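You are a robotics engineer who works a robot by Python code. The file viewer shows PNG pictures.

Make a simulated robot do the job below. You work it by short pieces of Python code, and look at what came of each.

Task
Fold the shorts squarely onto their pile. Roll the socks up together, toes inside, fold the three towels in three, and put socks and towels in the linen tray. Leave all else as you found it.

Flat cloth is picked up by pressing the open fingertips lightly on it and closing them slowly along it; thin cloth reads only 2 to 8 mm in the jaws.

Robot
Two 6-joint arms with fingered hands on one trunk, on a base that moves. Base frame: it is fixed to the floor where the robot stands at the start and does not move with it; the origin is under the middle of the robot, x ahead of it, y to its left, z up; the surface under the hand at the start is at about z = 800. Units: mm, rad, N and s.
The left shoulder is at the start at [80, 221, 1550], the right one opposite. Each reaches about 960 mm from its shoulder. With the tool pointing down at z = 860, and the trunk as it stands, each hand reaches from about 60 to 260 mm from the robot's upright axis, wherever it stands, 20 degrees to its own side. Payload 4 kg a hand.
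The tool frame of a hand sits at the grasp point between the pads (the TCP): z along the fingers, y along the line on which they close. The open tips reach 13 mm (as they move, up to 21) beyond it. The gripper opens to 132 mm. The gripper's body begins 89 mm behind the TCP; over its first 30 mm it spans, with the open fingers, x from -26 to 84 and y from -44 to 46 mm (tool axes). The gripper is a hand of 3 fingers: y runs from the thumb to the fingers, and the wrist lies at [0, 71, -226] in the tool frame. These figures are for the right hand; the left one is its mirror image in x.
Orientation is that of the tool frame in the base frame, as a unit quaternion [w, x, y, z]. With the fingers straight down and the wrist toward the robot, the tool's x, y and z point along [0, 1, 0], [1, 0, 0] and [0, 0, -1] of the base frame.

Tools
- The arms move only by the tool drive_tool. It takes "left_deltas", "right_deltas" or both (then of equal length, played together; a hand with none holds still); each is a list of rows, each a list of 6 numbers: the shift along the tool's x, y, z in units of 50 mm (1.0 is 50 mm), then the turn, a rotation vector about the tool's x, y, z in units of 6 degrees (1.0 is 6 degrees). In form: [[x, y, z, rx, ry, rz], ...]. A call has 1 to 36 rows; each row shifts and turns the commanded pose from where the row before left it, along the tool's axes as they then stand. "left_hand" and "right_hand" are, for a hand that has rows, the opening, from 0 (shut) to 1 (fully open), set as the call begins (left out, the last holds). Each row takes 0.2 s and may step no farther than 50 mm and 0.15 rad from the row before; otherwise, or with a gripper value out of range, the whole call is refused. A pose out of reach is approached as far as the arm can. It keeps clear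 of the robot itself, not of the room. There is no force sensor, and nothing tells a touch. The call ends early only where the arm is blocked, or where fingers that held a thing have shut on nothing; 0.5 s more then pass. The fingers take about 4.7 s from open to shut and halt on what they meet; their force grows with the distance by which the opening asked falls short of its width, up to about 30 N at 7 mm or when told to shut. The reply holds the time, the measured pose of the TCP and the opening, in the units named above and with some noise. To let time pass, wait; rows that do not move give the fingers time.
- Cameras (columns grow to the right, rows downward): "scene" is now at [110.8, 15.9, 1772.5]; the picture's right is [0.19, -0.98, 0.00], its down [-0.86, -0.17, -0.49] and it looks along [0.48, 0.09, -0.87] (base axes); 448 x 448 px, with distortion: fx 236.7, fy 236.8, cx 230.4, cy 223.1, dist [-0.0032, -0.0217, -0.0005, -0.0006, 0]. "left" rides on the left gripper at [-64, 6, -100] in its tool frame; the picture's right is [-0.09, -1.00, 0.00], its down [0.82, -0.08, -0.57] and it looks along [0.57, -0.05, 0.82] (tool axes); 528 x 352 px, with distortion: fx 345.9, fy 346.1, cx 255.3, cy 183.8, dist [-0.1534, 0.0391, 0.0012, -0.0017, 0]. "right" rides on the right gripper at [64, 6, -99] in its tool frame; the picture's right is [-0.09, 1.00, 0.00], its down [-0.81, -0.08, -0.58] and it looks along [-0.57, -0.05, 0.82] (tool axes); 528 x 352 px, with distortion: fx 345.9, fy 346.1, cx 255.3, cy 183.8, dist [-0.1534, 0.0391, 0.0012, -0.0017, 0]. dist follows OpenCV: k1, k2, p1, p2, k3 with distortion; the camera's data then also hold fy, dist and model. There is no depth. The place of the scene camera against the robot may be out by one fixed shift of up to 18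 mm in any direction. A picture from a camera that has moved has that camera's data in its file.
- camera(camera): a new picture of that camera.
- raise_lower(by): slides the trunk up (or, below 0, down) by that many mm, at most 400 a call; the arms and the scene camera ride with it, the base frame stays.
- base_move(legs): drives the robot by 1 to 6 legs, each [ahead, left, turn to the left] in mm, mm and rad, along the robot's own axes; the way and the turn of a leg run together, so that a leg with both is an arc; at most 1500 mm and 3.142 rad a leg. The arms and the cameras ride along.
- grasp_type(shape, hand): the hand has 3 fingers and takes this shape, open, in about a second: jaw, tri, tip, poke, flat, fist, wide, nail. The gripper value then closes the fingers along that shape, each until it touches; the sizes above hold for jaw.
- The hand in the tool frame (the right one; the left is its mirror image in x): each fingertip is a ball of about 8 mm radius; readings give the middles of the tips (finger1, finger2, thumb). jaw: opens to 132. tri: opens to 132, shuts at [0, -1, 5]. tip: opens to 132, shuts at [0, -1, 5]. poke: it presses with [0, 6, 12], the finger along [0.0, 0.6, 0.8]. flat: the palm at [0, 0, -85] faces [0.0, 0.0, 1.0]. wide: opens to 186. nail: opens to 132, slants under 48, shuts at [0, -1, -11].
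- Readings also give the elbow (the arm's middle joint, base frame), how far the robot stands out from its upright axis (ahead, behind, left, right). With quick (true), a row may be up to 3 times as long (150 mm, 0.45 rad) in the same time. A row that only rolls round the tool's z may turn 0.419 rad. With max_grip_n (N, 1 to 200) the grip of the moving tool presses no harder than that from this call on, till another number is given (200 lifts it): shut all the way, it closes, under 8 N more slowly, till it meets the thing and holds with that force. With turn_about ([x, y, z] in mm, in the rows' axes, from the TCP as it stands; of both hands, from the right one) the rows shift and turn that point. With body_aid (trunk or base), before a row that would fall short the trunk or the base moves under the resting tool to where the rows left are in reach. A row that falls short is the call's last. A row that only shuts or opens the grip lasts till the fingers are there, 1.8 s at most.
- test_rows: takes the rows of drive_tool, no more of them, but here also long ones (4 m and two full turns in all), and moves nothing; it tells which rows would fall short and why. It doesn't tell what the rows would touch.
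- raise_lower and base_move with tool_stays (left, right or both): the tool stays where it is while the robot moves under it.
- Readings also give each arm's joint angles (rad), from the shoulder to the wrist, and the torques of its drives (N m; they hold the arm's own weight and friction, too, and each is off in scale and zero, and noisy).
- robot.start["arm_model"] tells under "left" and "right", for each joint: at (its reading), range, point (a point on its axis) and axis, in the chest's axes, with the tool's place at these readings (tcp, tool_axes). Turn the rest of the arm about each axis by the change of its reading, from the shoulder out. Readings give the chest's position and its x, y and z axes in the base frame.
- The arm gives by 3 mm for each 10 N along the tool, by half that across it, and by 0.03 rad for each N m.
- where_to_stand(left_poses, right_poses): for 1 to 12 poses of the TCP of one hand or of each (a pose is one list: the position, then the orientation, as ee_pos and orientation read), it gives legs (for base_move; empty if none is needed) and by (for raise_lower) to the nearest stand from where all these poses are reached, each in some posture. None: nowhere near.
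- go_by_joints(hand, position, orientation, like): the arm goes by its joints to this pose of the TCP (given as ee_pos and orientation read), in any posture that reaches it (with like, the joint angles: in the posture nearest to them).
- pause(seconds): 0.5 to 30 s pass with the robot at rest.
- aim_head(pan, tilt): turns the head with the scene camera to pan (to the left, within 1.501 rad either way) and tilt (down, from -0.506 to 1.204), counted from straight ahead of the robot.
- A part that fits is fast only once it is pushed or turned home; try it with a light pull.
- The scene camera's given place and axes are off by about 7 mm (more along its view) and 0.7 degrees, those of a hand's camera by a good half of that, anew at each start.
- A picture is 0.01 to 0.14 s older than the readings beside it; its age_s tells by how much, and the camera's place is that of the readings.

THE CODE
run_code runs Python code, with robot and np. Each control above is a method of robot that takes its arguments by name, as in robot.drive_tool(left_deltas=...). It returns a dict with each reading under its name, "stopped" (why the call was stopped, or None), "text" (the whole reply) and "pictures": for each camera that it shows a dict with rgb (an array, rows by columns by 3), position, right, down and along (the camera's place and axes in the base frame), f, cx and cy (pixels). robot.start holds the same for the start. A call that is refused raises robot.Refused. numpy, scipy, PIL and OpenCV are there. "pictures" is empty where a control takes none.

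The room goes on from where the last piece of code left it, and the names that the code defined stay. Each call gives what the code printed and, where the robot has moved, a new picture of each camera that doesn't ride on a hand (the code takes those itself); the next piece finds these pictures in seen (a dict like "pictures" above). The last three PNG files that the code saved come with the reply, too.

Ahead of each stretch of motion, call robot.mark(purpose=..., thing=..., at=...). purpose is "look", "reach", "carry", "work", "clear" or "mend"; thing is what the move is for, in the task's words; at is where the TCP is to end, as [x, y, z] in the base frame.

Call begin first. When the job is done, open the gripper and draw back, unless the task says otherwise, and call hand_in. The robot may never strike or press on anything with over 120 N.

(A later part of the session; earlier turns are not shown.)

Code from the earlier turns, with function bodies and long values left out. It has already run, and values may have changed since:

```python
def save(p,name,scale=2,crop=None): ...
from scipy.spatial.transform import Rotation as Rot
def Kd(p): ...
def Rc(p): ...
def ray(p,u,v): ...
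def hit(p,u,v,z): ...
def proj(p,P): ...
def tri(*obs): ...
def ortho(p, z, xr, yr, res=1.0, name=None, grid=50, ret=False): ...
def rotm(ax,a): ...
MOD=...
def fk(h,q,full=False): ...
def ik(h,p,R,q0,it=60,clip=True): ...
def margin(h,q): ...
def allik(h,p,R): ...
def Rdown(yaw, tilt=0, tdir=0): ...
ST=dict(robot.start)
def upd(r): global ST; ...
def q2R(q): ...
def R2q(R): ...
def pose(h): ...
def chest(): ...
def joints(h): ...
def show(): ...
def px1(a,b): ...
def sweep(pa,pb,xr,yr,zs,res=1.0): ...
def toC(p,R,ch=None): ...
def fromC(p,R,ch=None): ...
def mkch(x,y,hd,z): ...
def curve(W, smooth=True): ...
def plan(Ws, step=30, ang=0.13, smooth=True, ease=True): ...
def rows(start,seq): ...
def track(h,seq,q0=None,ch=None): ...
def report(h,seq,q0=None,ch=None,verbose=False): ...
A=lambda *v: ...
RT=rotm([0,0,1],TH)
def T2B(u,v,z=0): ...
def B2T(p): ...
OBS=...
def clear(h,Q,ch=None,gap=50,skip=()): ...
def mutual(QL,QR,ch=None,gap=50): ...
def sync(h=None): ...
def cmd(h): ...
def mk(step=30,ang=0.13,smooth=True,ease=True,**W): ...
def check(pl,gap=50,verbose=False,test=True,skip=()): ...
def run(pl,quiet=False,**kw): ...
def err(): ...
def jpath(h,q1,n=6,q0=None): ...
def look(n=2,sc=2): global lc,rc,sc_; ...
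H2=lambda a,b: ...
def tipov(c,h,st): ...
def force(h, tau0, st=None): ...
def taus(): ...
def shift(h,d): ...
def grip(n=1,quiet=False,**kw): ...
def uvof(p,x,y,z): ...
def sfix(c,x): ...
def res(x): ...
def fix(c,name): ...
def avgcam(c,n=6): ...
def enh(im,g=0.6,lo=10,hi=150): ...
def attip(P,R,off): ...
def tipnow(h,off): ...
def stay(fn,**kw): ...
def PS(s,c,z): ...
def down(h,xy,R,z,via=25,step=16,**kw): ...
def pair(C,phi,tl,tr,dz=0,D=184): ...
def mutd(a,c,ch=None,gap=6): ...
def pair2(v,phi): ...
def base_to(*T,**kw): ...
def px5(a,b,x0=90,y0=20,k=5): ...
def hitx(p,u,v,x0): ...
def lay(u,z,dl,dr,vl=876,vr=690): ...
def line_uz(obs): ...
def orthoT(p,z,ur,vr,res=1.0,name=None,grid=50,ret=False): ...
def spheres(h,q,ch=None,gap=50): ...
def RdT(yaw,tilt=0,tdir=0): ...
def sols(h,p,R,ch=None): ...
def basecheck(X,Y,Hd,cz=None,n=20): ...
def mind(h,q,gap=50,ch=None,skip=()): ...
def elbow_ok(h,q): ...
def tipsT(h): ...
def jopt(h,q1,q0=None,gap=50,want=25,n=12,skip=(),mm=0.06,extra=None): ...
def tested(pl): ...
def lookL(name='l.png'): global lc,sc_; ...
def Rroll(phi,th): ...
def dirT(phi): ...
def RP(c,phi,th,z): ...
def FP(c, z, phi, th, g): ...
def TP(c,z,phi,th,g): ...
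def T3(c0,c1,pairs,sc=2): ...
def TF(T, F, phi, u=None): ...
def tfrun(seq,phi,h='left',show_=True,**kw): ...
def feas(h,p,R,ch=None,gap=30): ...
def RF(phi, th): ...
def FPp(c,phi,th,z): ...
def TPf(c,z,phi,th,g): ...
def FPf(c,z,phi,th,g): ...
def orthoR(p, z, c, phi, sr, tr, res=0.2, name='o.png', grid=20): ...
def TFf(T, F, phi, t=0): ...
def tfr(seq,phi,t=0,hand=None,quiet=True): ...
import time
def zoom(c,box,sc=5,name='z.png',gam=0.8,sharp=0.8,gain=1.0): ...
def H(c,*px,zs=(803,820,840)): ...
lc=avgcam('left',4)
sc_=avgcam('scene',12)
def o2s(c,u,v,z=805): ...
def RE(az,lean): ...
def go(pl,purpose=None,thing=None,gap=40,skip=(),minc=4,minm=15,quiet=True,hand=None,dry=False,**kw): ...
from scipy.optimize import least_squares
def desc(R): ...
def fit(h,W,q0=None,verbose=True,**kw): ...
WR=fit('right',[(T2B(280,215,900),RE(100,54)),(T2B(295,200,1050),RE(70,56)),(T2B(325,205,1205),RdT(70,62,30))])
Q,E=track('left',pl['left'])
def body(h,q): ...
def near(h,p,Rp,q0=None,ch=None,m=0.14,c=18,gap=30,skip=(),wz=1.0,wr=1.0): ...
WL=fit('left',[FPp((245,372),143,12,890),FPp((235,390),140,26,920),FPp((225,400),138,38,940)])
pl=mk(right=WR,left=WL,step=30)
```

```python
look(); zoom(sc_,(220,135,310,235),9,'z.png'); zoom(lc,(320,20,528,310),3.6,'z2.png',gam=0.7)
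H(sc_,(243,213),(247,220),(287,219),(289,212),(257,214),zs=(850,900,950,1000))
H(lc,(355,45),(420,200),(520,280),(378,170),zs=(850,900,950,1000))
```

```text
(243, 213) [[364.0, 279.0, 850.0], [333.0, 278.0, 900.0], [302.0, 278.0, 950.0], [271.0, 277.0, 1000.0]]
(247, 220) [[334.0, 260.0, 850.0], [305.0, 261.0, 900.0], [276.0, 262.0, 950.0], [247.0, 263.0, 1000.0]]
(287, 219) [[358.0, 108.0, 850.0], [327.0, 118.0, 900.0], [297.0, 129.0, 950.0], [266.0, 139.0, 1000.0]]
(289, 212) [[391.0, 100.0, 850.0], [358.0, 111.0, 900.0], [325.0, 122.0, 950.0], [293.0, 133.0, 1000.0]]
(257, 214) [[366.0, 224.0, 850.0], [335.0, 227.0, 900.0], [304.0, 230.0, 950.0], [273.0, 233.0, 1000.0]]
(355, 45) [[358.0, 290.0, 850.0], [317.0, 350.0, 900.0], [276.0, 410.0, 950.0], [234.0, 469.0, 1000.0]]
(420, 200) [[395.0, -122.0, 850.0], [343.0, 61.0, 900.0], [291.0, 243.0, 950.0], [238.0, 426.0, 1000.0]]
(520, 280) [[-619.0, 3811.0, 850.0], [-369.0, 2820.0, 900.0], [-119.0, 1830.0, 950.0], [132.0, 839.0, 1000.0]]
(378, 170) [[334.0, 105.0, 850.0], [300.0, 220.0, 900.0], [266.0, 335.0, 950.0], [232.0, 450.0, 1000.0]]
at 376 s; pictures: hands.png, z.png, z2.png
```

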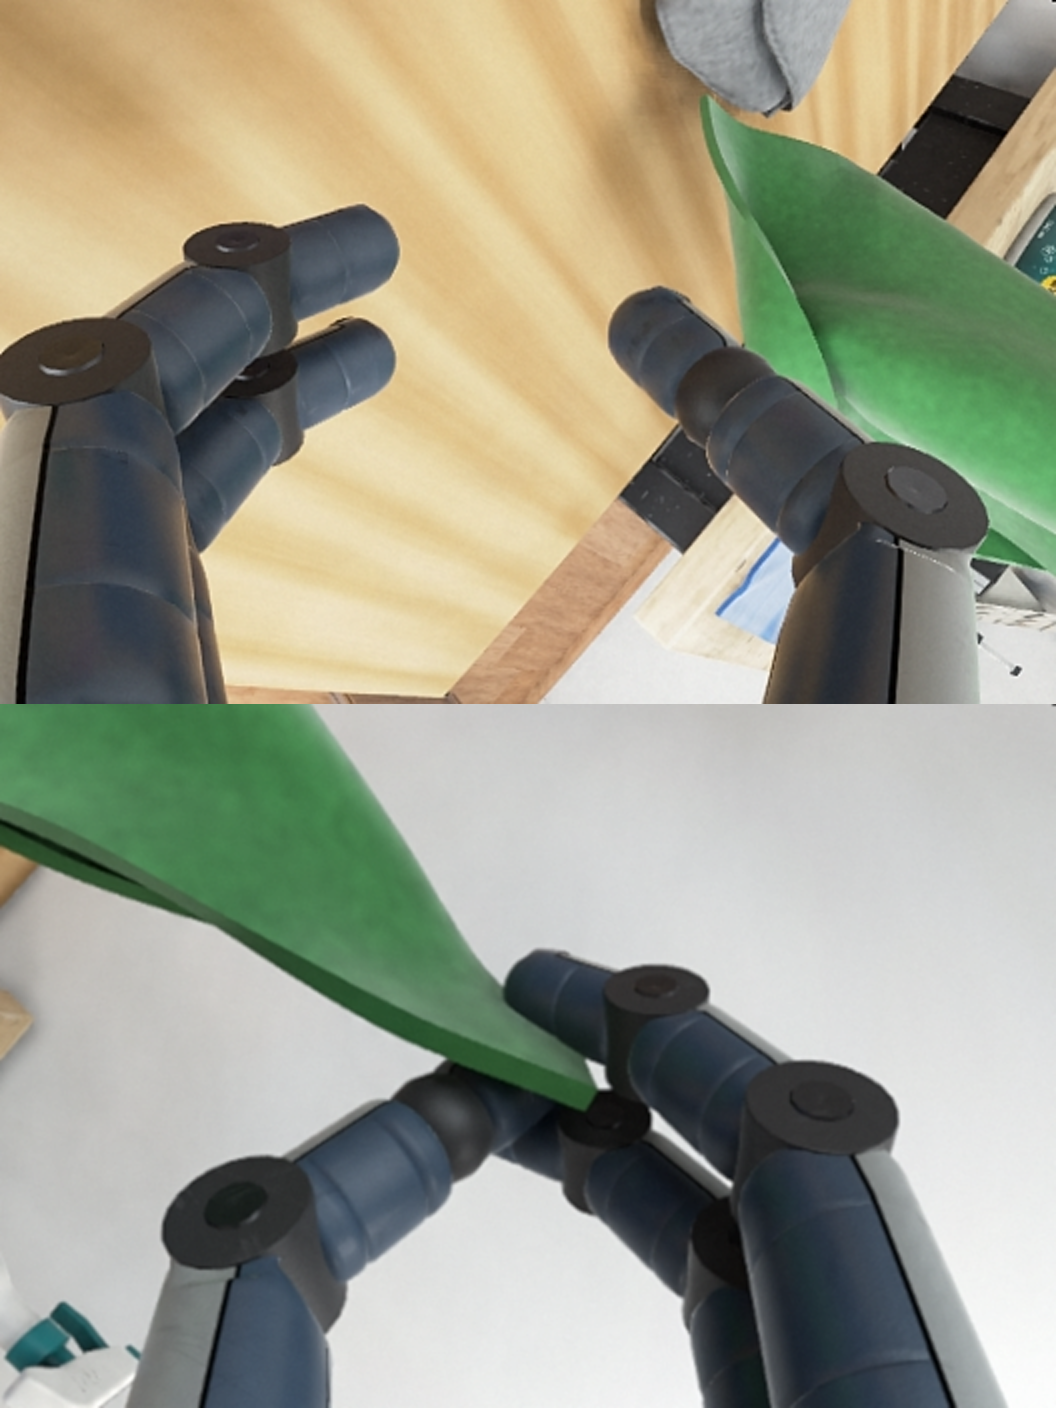

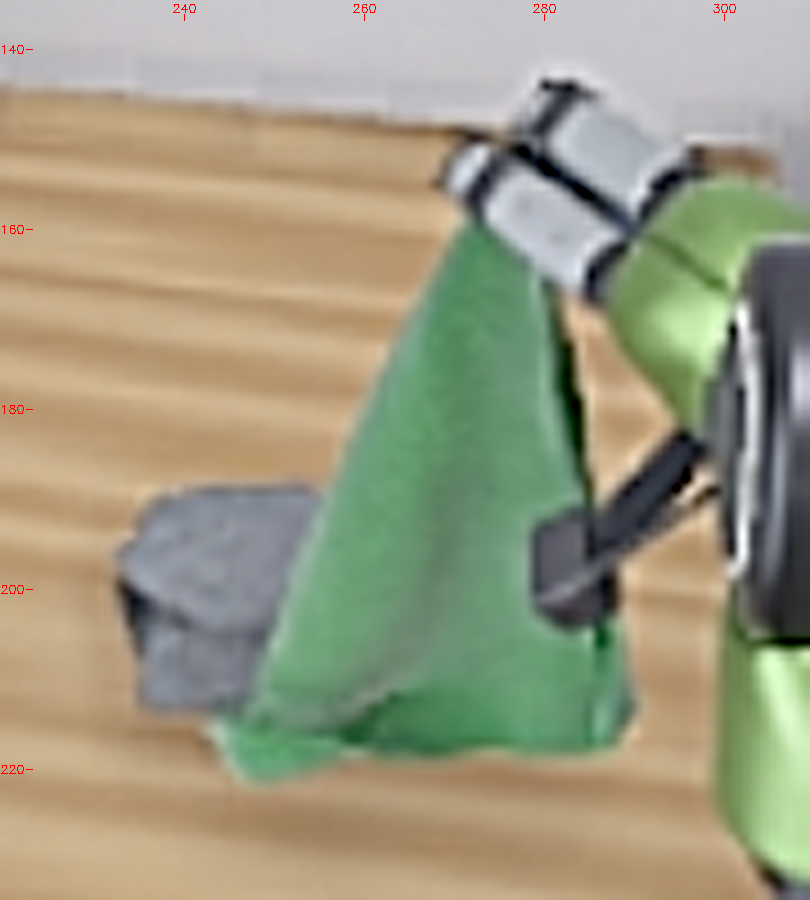

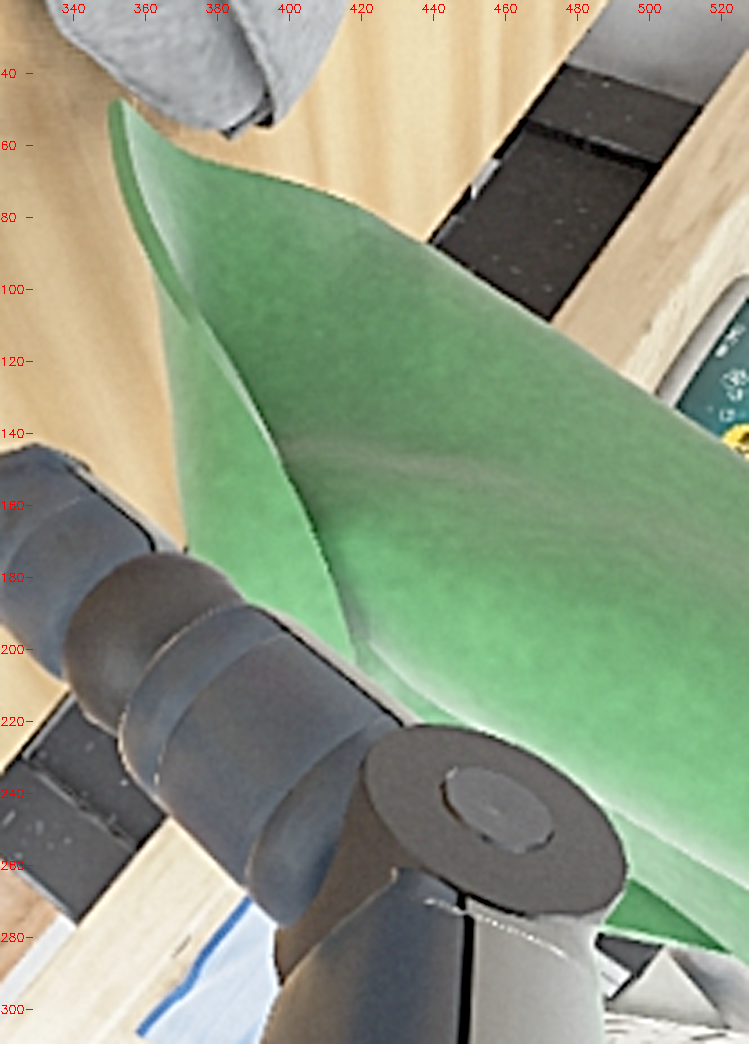

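```python
def RZ(az,tilt,roll):
    # tool z toward table azimuth az, tilt from straight down; roll 0 = fingers on top, + = fingers to the left
    R=RdT(az,tilt,az); return R@rotm([0,0,1],-np.radians(roll))
print(desc(RZ(30,70,45)))
WR=fit('right',[(T2B(322,215,1232),RZ(32,82,0)),(T2B(318,222,1235),RZ(35,70,-60)),(T2B(310,225,1225),RZ(40,55,-115))])
pl=mk(right=WR,step=30,ang=0.14)
go(pl,'work','towels')
time.sleep(3); lookL(); pass
```

```text
z az 30 tilt 70 | y az 101 el 42
  right [ 322.  215. 1232.] dev 25 e 0.0 z az 9 tilt 84 | y az 68 el 78 [-0.56  0.17  2.43 -0.37 -1.87  0.01]
  right [ 318.  222. 1235.] dev 5 e 0.0 z az 33 tilt 74 | y az 312 el 27 [-0.09  0.25  2.32  1.03 -1.87  0.8 ]
  right [ 310.  225. 1225.] dev 0 e 0.0 z az 40 tilt 55 | y az 295 el -20 [-0.06  0.29  2.26  1.26 -1.63  1.7 ]
  clear right {}
right n23 err 0.029 margin 0.00 clear 169@21
  mutual (211, 'hand6', 'hand7', 5)
Traceback (most recent call last):
  File "code153", line 7, in <module>
    go(pl,'work','towels')
    ~~^^^^^^^^^^^^^^^^^^^^
  File "code141", line 11, in go
    if not ok: raise RuntimeError('not run')
               ^^^^^^^^^^^^^^^^^^^^^^^^^^^^^
RuntimeError: not run
at 376 s; pictures: none, as the robot has not moved
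```

```python
look(); zoom(sc_,(205,135,305,245),8,'z.png'); zoom(lc,(320,20,528,310),3.6,'z2.png',gam=0.7)
```

```text
at 376 s; pictures: hands.png, z.png, z2.png
```

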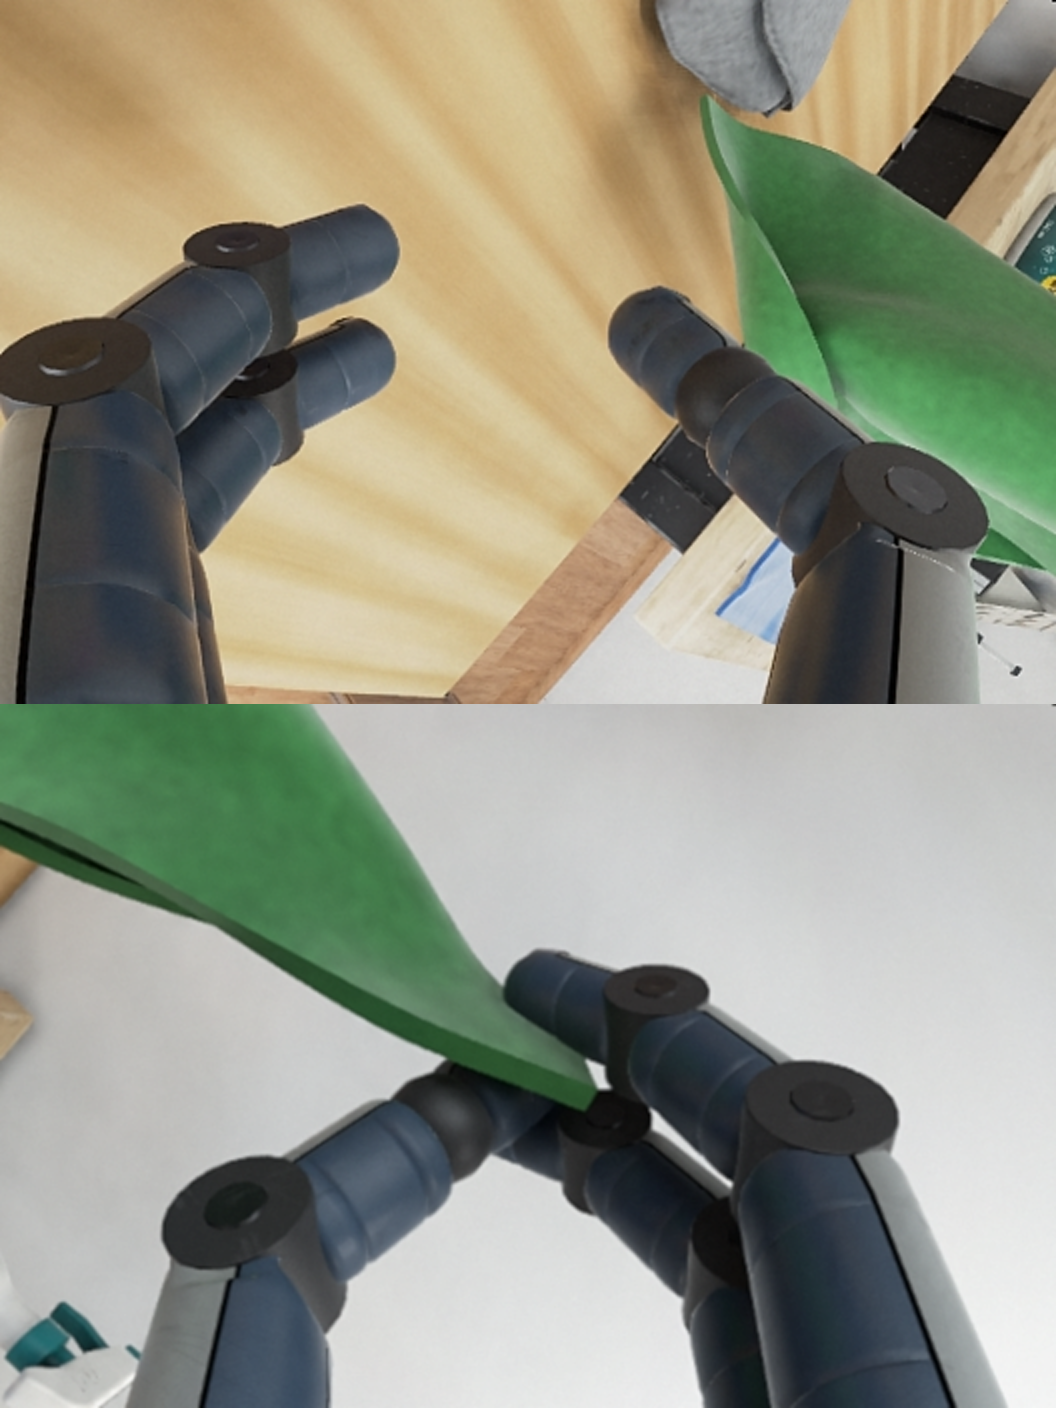

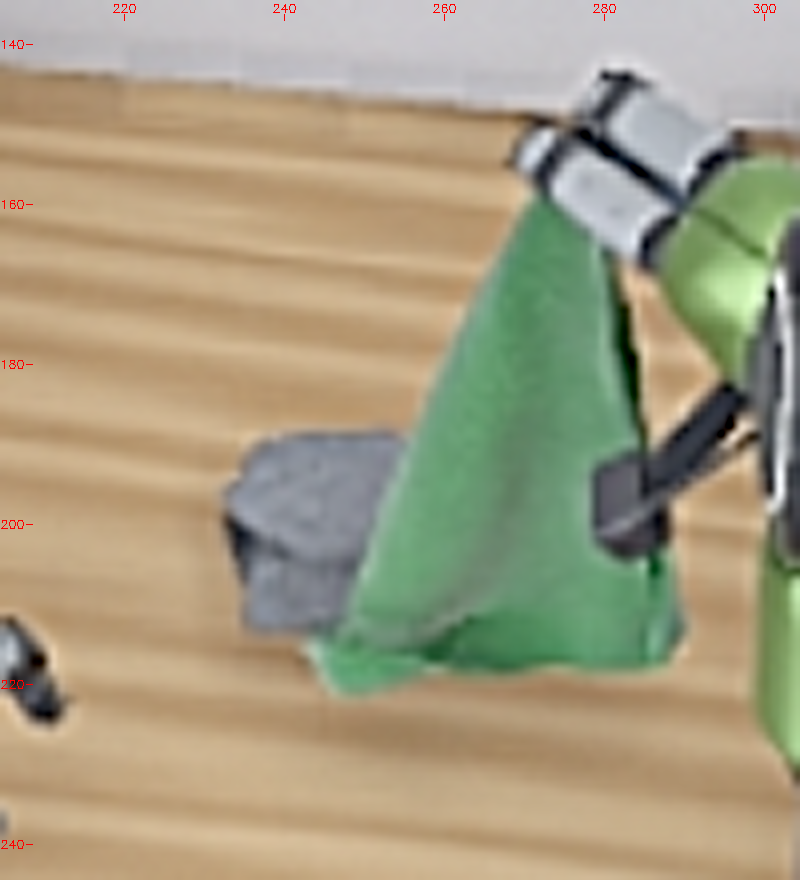

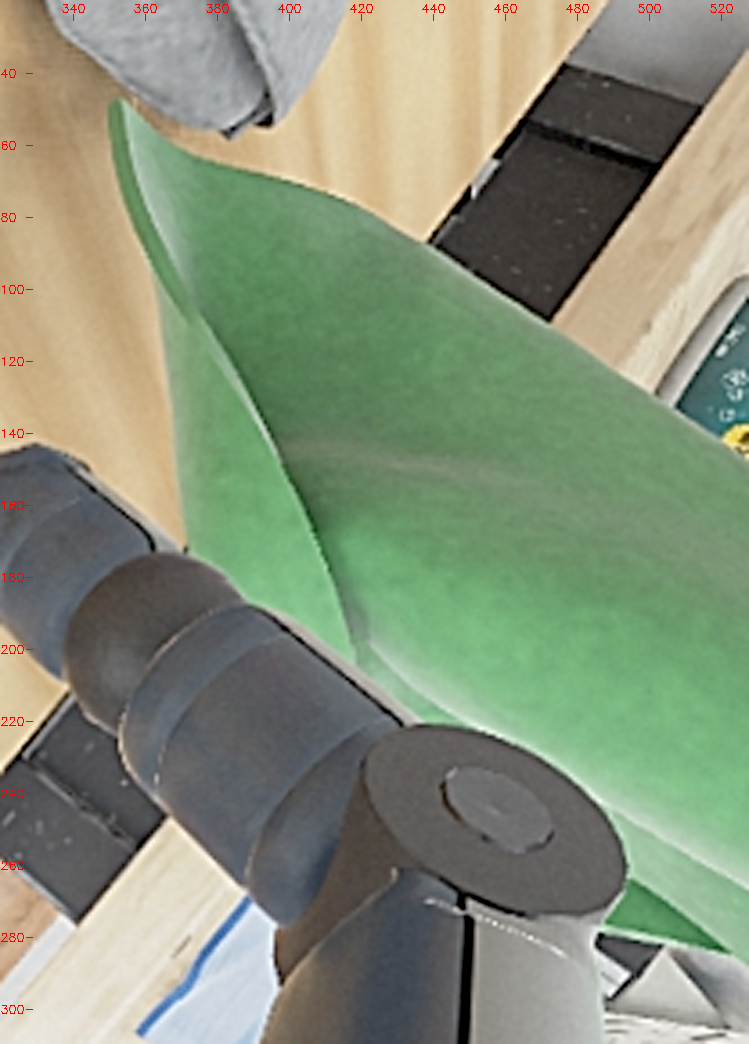

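```python
def mkf(step=30,ang=0.13,m=0.09,c=12,skip=(),gap=30,**W):
    pl=mk(step=step,ang=ang,**W); out={}
    for h in pl:
        q=joints(h); L=[]
        for p,R in pl[h]:
            q2,e=ik(h,*toC(p,R),q)
            if e<1e-3 and margin(h,q2)>=m and body(h,q2)>-3 and mind(h,q2,gap,None,tuple(skip)+('table',))>=c-3: q=q2; L.append((p,R))
            else: q,R2,a,e=near(h,p,R,q,m=m,c=c,gap=gap,skip=skip); L.append((p,R2))
        out[h]=L
    # subdivide rows that step too far
    n=len(next(iter(out.values()))); res={h:[] for h in out}
    for i in range(n):
        prev={h:(out[h][i-1] if i else cmd(h)) for h in out}
        k=int(np.ceil(max(max(Rot.from_matrix(prev[h][1].T@out[h][i][1]).magnitude()/0.148,np.linalg.norm(prev[h][0]-out[h][i][0])/49) for h in out)+1e-9))
        for h in out:
            w=Rot.from_matrix(prev[h][1].T@out[h][i][1]).as_rotvec()
            for j in range(1,k+1): res[h].append((prev[h][0]+(out[h][i][0]-prev[h][0])*j/k,prev[h][1]@Rot.from_rotvec(w*j/k).as_matrix()))
    return res
pl=mkf(right=WR,step=30,ang=0.135)
go(pl,'work','towels'); time.sleep(3)
```

```text
right n24 err 0.000 margin 0.09 clear 169@22
  mutual (212, 'hand6', 'hand7', 5)
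at 382 s; pictures: scene
```

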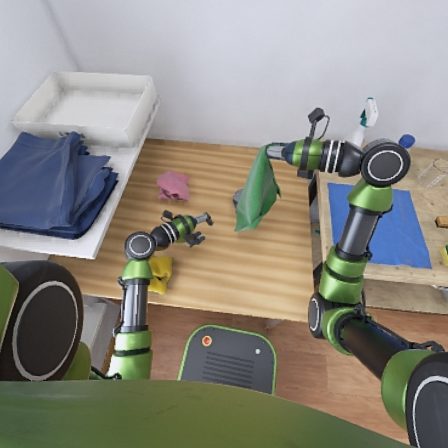

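```python
look(); zoom(sc_,(205,135,305,245),8,'z.png'); zoom(lc,(320,20,528,310),3.6,'z2.png',gam=0.7); show()
```

```text
t 381.4 stopped None base [195.4, -126.0, 0.005] chest [196.1, -123.7, 1414.8]
left [643.0, 33.7, 940.0] gap 38.8 q [ 0.25 -0.42  2.16  1.2  -1.    1.92] tau [-0.25  0.62  8.69  0.74  0.35 -0.02]
right [740.5, -134.8, 1225.5] gap 0.0 q [-0.06  0.29  2.27  1.26 -1.63  1.71] tau [ 0.71 14.05  5.55  0.57  0.99  0.33]
at 382 s; pictures: hands.png, z.png, z2.png
```

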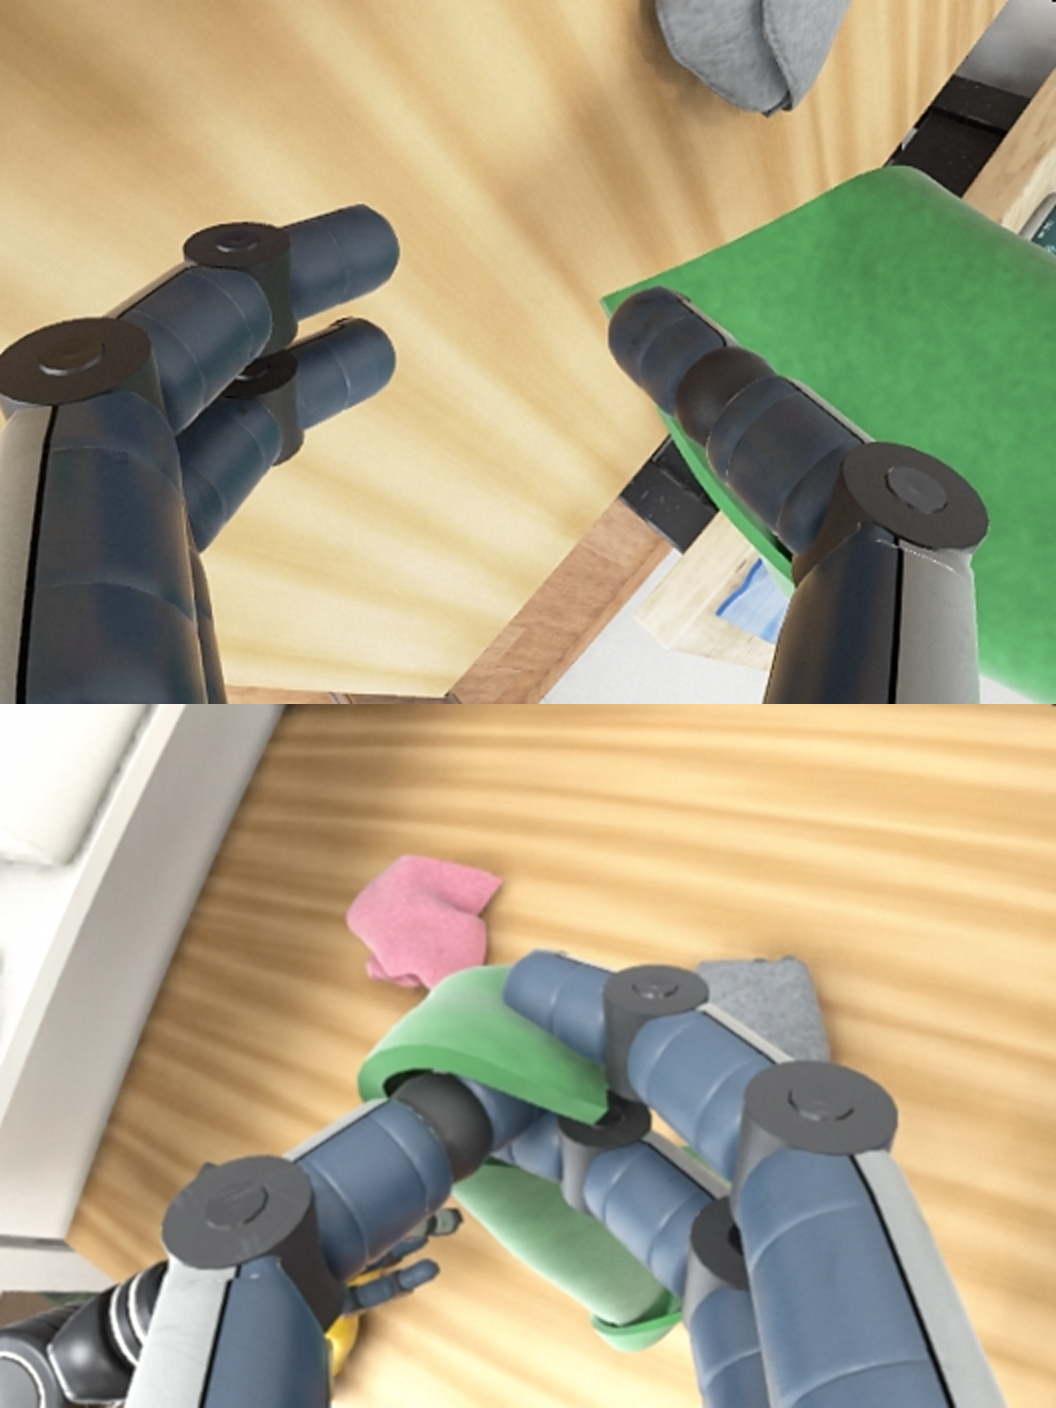

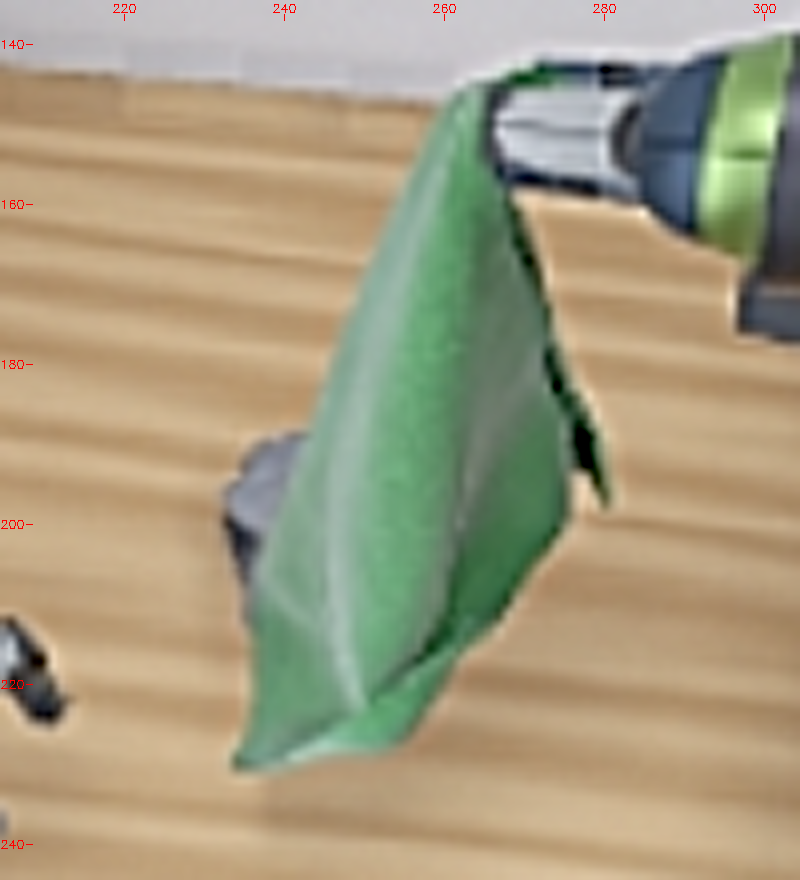

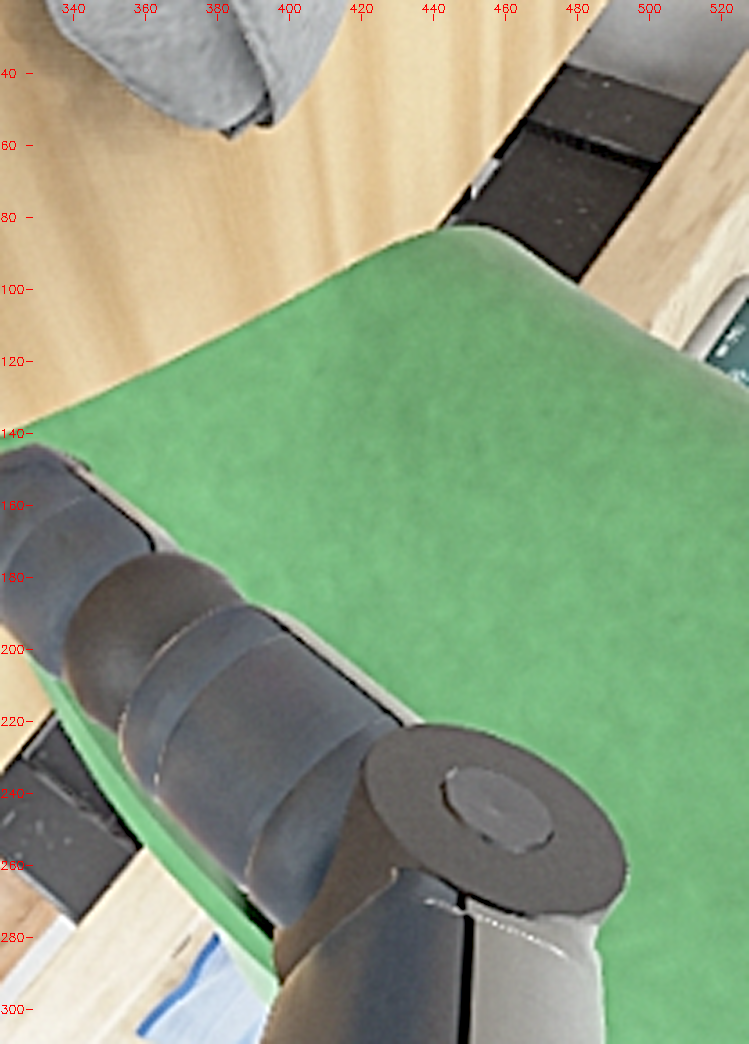

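```python
c=ST['chest position']
for z in(1415,1500,1550,1585):
    ch=mkch(c[0],c[1],0.3,z); print('chest',z)
    for yw in(270,240,215):
        q,R,a,e=near('right',T2B(340,215,1195),RdT(yw),ch=ch,m=0.1); print('  R',yw,'dev %.0f'%a,desc(R),q.round(2))
    for az,tl in((300,80),(315,70),(290,60)):
        q,R,a,e=near('left',T2B(310,290,965),RZ(az,tl,90),ch=ch,m=0.1); print('  L',az,tl,'dev %.0f e %.0f'%(a,e),desc(R),q.round(2))
```

```text
chest 1415
  R 270 dev 18 z az 58 tilt 16 | y az 263 el -15 [-0.16  0.61  1.94  0.96 -1.91  2.41]
  R 240 dev 7 z az 48 tilt 7 | y az 238 el -7 [-0.25  0.64  1.97  0.59 -1.91  2.71]
  R 215 dev 5 z az 348 tilt 4 | y az 218 el -3 [-0.35  0.64  1.99  0.22 -1.9   2.9 ]
  L 300 80 dev 0 e 0 z az 300 tilt 80 | y az 30 el -0 [ 0.13  0.06  1.51  1.43 -1.82  0.08]
  L 315 70 dev 0 e 0 z az 315 tilt 70 | y az 45 el -0 [ 0.07 -0.08  1.78  1.3  -1.55  0.36]
  L 290 60 dev 8 e 0 z az 299 tilt 62 | y az 28 el 2 [ 0.08  0.1   1.66  1.22 -1.91  0.37]
chest 1500
  R 270 dev 9 z az 47 tilt 8 | y az 265 el -6 [-0.22  0.52  1.84  0.81 -1.91  2.25]
  R 240 dev 0 z az 53 tilt 0 | y az 240 el -0 [-0.28  0.53  1.86  0.51 -1.84  2.59]
  R 215 dev 1 z az 315 tilt 0 | y az 216 el -0 [-0.34  0.5   1.92  0.22 -1.74  2.9 ]
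  L 300 80 dev 0 e 0 z az 300 tilt 80 | y az 30 el -0 [ 0.13  0.12  1.18  1.37 -1.78 -0.19]
  L 315 70 dev 0 e 0 z az 315 tilt 70 | y az 45 el -0 [ 0.06 -0.06  1.5   1.31 -1.49  0.12]
  L 290 60 dev 2 e 0 z az 293 tilt 60 | y az 22 el 1 [ 0.08  0.17  1.33  1.12 -1.91  0.12]
chest 1550
  R 270 dev 3 z az 41 tilt 2 | y az 268 el -2 [-0.24  0.5   1.73  0.75 -1.91  2.15]
  R 240 dev 0 z az 58 tilt 0 | y az 240 el -0 [-0.28  0.45  1.82  0.5  -1.73  2.53]
  R 215 dev 0 z az 74 tilt 0 | y az 215 el -0 [-0.34  0.41  1.88  0.22 -1.62  2.89]
  L 300 80 dev 0 e 0 z az 300 tilt 80 | y az 30 el 0 [ 0.13  0.2   0.91  1.33 -1.73 -0.38]
  L 315 70 dev 0 e 0 z az 315 tilt 70 | y az 45 el 0 [ 0.06 -0.01  1.3   1.33 -1.45 -0.03]
  L 290 60 dev 0 e 0 z az 290 tilt 60 | y az 20 el 0 [ 0.08  0.24  1.09  1.06 -1.87 -0.05]
chest 1585
  R 270 dev 0 z az 48 tilt 0 | y az 270 el -0 [-0.25  0.48  1.65  0.73 -1.88  2.08]
  R 240 dev 0 z az 61 tilt 0 | y az 240 el -0 [-0.28  0.4   1.78  0.5  -1.65  2.49]
  R 215 dev 0 z az 80 tilt 0 | y az 215 el -0 [-0.34  0.36  1.84  0.22 -1.54  2.87]
  L 300 80 dev 2 e 0 z az 301 tilt 79 | y az 31 el 1 [ 0.13  0.27  0.71  1.31 -1.67 -0.51]
  L 315 70 dev 0 e 0 z az 315 tilt 70 | y az 45 el 0 [ 0.06  0.03  1.13  1.34 -1.42 -0.15]
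  L 290 60 dev 0 e 0 z az 290 tilt 60 | y az 20 el 0 [ 0.08  0.29  0.91  1.03 -1.8  -0.16]
at 382 s; pictures: none, as the robot has not moved
```

```python
import inspect
look()
save(sc_['rgb'],'sc.png') if False else None
from PIL import Image
Image.fromarray(sc_['rgb']).resize((1120,1120),Image.LANCZOS).save('sc.png')
show()
```

```text
t 381.4 stopped None base [195.4, -126.0, 0.005] chest [196.1, -123.7, 1414.8]
left [643.0, 33.7, 940.0] gap 38.8 q [ 0.25 -0.42  2.16  1.2  -1.    1.92] tau [-0.25  0.62  8.69  0.74  0.35 -0.02]
right [740.5, -134.8, 1225.5] gap 0.0 q [-0.06  0.29  2.27  1.26 -1.63  1.71] tau [ 0.71 14.05  5.55  0.57  0.99  0.33]
at 382 s; pictures: hands.png, sc.png
```

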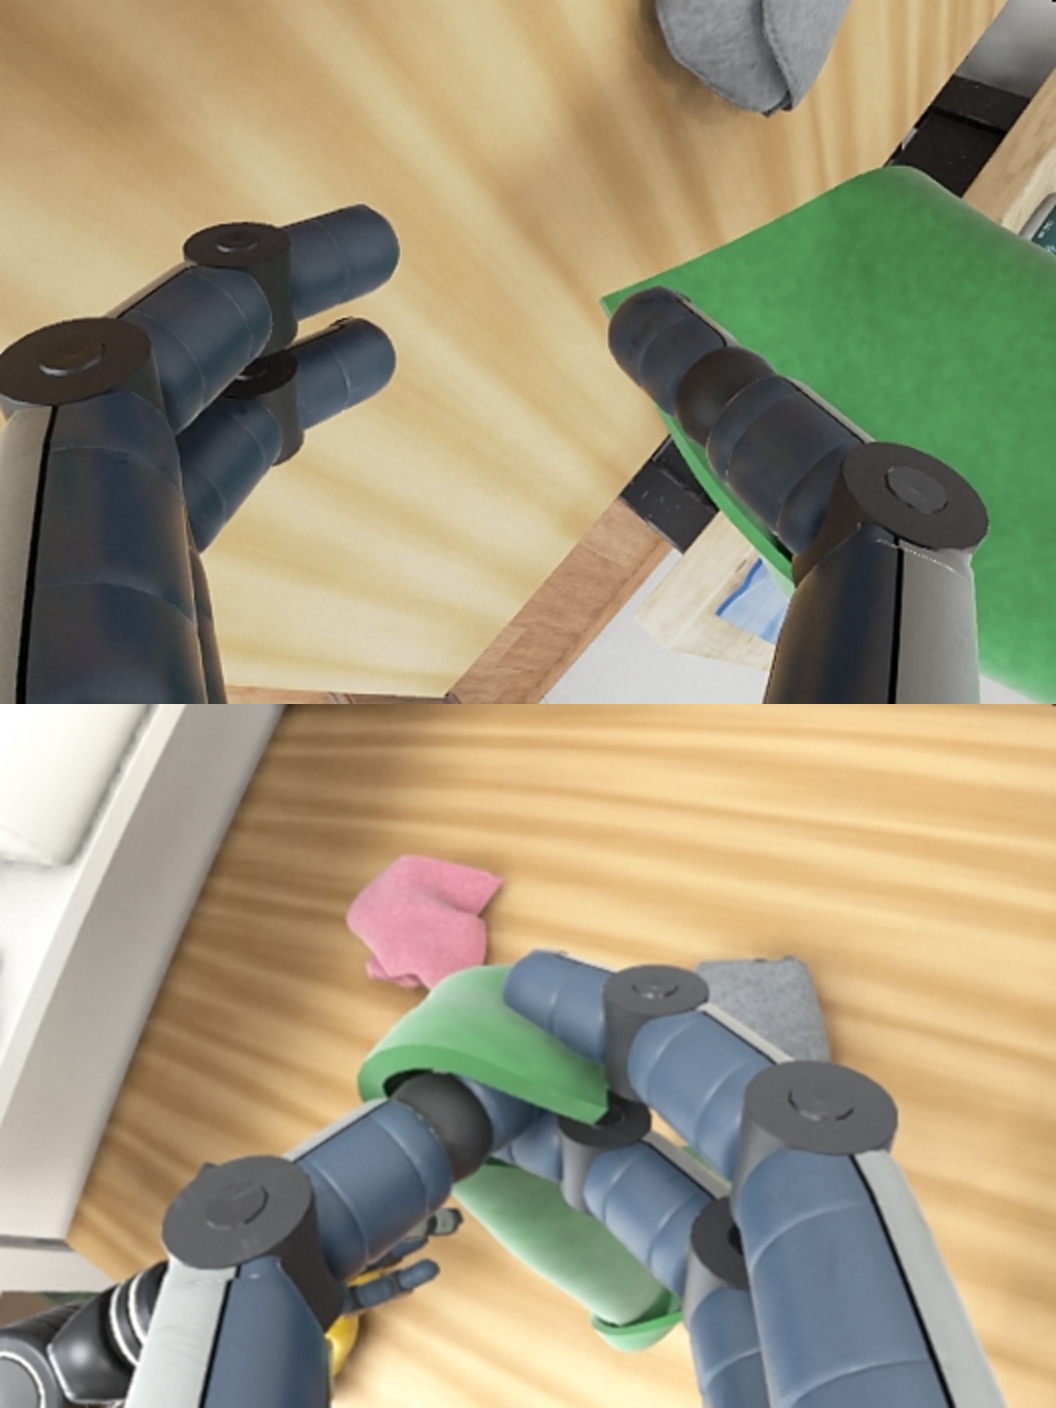

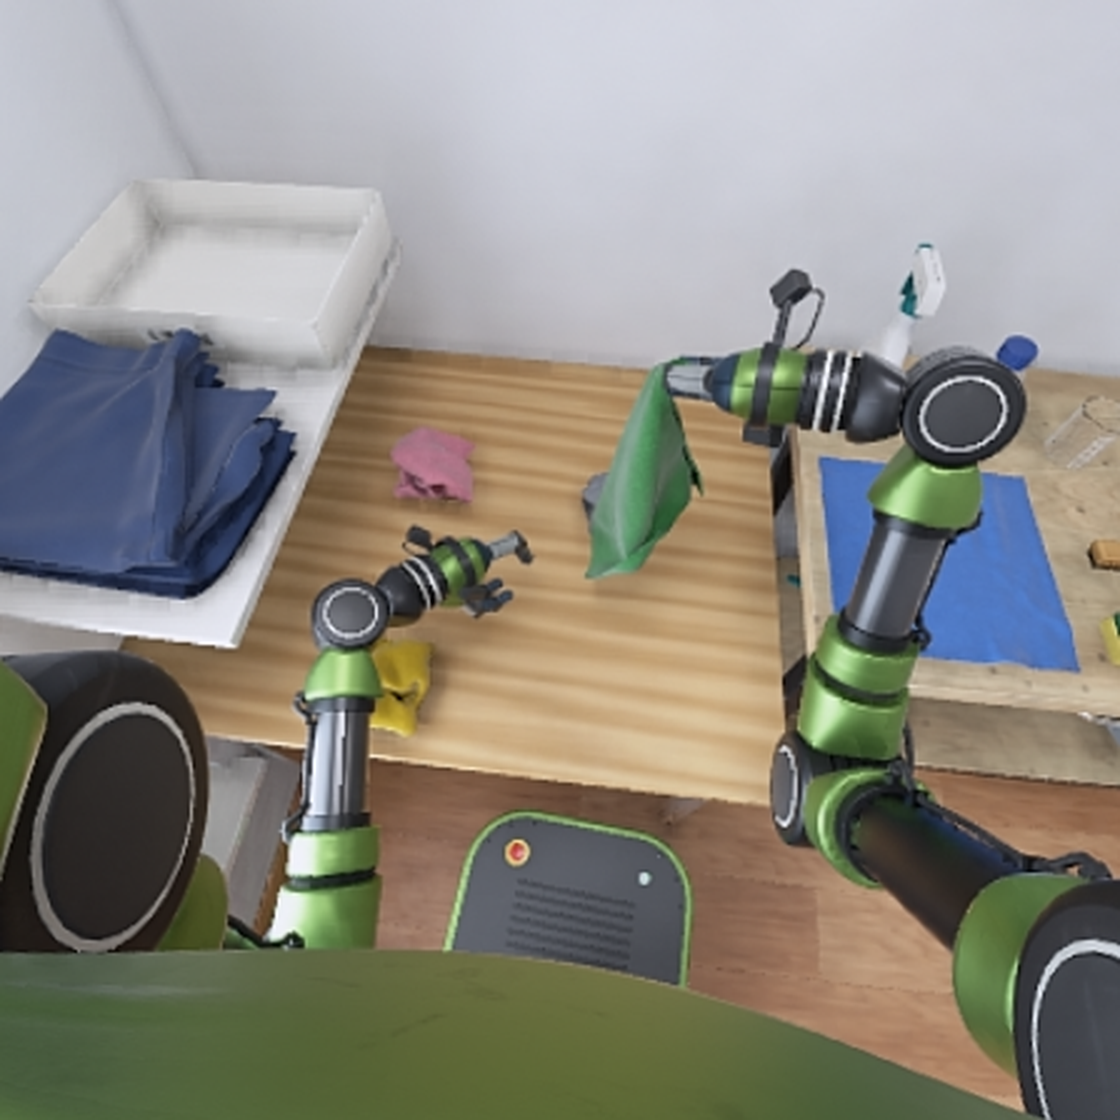

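```python
p,R=cmd('right'); print(B2T(p).round(0), desc(R)); print((RT.T@R).round(2))
Rg=RdT(240,0,0)
q,R2,a,e=near('right',T2B([340,215,1195]),Rg); print(q.round(2),desc(R2),a,e); print((RT.T@R2).round(2))
pl=mkf(right=[(T2B([340,215,1195]),R2)],ang=0.11)
go(pl,dry=True)
for p,R in pl['right']: print(B2T(p).round(0),(RT.T@R)[:,1].round(2),(RT.T@R)[:,2].round(2))
```

```text
[ 310.  225. 1225.] z az 40 tilt 55 | y az 295 el -20
[[ 0.67  0.4   0.63]
 [ 0.01 -0.85  0.53]
 [ 0.74 -0.35 -0.57]]
Traceback (most recent call last):
  File "code159", line 3, in <module>
    q,R2,a,e=near('right',T2B([340,215,1195]),Rg); print(q.round(2),desc(R2),a,e); print((RT.T@R2).round(2))
                          ~~~^^^^^^^^^^^^^^^^
TypeError: T2B() missing 1 required positional argument: 'v'
at 382 s; pictures: none, as the robot has not moved
```

```python
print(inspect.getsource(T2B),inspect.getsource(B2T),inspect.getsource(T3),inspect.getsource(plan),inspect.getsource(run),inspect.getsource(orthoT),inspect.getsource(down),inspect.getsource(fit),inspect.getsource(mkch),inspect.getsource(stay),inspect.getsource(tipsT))
print(OBS)
Rg=RdT(240,0,0)
q,R2,a,e=near('right',T2B(340,215,1195),Rg); print(q.round(2),desc(R2),a,e); print((RT.T@R2).round(2))
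pl=mkf(right=[(T2B(340,215,1195),R2)],ang=0.11)
go(pl,dry=True)
for p,R in pl['right']: print(B2T(p).round(0),(RT.T@R)[:,1].round(2),(RT.T@R)[:,2].round(2))
```

```text
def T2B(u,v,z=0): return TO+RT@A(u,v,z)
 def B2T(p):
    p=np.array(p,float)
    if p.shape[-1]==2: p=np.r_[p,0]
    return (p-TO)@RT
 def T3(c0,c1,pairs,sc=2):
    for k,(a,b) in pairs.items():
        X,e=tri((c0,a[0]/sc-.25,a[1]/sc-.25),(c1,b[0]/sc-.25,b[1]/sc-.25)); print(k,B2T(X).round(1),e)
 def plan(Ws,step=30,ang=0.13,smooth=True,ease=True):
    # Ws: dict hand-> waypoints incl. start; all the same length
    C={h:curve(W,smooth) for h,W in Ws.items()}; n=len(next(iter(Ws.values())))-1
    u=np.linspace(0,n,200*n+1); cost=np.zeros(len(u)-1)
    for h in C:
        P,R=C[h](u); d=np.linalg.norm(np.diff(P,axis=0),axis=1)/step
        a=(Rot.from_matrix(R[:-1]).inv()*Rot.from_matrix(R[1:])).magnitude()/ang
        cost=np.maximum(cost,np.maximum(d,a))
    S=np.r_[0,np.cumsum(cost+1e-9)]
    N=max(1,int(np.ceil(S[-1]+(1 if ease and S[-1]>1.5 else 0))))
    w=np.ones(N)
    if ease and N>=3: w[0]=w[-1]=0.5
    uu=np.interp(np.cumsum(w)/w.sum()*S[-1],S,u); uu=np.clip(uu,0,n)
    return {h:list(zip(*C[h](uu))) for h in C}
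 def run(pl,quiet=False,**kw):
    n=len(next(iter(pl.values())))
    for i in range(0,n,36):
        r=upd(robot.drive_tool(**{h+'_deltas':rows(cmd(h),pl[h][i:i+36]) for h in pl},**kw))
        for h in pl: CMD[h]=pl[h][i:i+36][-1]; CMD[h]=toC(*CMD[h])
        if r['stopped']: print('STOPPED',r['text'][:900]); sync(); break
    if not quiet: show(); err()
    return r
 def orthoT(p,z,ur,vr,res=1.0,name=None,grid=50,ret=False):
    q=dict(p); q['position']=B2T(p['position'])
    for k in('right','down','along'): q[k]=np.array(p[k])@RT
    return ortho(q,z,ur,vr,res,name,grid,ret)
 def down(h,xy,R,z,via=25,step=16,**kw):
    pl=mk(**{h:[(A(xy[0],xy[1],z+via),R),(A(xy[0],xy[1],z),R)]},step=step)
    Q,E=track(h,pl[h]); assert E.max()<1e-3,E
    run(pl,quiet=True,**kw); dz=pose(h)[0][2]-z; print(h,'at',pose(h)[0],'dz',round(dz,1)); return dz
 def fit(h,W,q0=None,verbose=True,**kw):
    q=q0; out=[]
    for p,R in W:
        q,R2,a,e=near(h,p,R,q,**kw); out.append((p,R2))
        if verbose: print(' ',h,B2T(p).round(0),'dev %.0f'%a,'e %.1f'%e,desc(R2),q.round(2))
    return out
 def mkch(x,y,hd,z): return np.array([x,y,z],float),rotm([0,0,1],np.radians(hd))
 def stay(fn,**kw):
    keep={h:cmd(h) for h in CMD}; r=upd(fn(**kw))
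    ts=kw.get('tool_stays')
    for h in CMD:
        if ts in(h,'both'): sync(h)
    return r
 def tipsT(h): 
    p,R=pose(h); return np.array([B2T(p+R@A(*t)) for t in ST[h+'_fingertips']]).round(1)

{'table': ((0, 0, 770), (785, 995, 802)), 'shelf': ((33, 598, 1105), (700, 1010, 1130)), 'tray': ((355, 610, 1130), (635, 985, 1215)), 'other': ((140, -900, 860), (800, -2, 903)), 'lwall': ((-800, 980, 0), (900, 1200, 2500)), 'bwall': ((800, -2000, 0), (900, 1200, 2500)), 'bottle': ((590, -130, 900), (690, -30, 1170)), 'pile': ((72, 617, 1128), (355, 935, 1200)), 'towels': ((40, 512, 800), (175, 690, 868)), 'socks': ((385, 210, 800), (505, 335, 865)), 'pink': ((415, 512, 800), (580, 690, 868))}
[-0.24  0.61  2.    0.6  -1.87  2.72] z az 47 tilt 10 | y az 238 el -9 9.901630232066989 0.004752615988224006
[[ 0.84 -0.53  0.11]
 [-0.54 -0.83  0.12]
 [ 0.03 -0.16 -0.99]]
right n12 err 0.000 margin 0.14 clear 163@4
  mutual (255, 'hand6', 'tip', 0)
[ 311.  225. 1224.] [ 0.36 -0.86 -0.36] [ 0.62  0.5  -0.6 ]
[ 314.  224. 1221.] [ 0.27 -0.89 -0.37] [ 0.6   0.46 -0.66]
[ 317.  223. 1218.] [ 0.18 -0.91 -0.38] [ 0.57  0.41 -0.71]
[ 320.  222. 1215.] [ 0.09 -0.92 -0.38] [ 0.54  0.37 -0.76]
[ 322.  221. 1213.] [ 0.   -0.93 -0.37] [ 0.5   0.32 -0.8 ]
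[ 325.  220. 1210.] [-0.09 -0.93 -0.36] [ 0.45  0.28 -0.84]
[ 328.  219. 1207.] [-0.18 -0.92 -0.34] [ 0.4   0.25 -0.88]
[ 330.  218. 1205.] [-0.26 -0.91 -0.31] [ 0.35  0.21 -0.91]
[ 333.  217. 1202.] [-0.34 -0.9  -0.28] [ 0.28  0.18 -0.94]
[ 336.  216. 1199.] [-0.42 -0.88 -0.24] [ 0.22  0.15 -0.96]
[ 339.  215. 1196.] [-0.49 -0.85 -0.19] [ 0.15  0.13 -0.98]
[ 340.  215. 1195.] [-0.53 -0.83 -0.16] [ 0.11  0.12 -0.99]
at 382 s; pictures: scene
```

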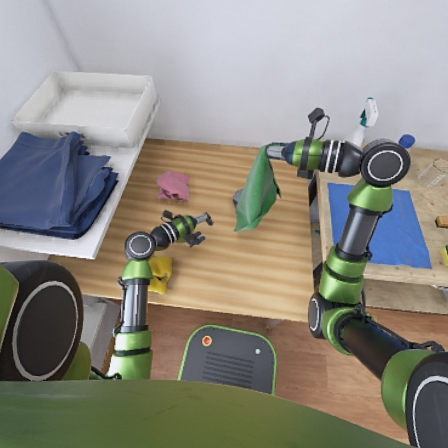

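```python
q,R2,a,e=near('right',T2B(330,205,1205),Rg); print(q.round(2),desc(R2),a,e)
pl=mkf(right=[(T2B(330,205,1205),R2)],ang=0.12)
go(pl,'work','towels')
```

```text
[-0.21  0.59  2.07  0.65 -1.87  2.74] z az 48 tilt 12 | y az 237 el -12 12.737866808167038 0.005756009276961726
right n11 err 0.000 margin 0.14 clear 163@4
  mutual (256, 'hand6', 'tip', 0)
at 385 s; pictures: scene
```

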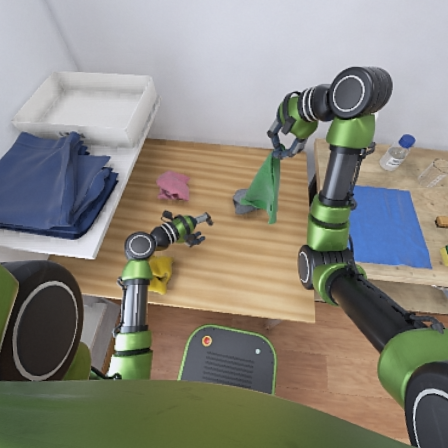

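```python
import time
time.sleep(2)
look(); zoom(sc_,(190,100,340,270),7,'z.png')
```

```text
at 389 s; pictures: hands.png, z.png
```

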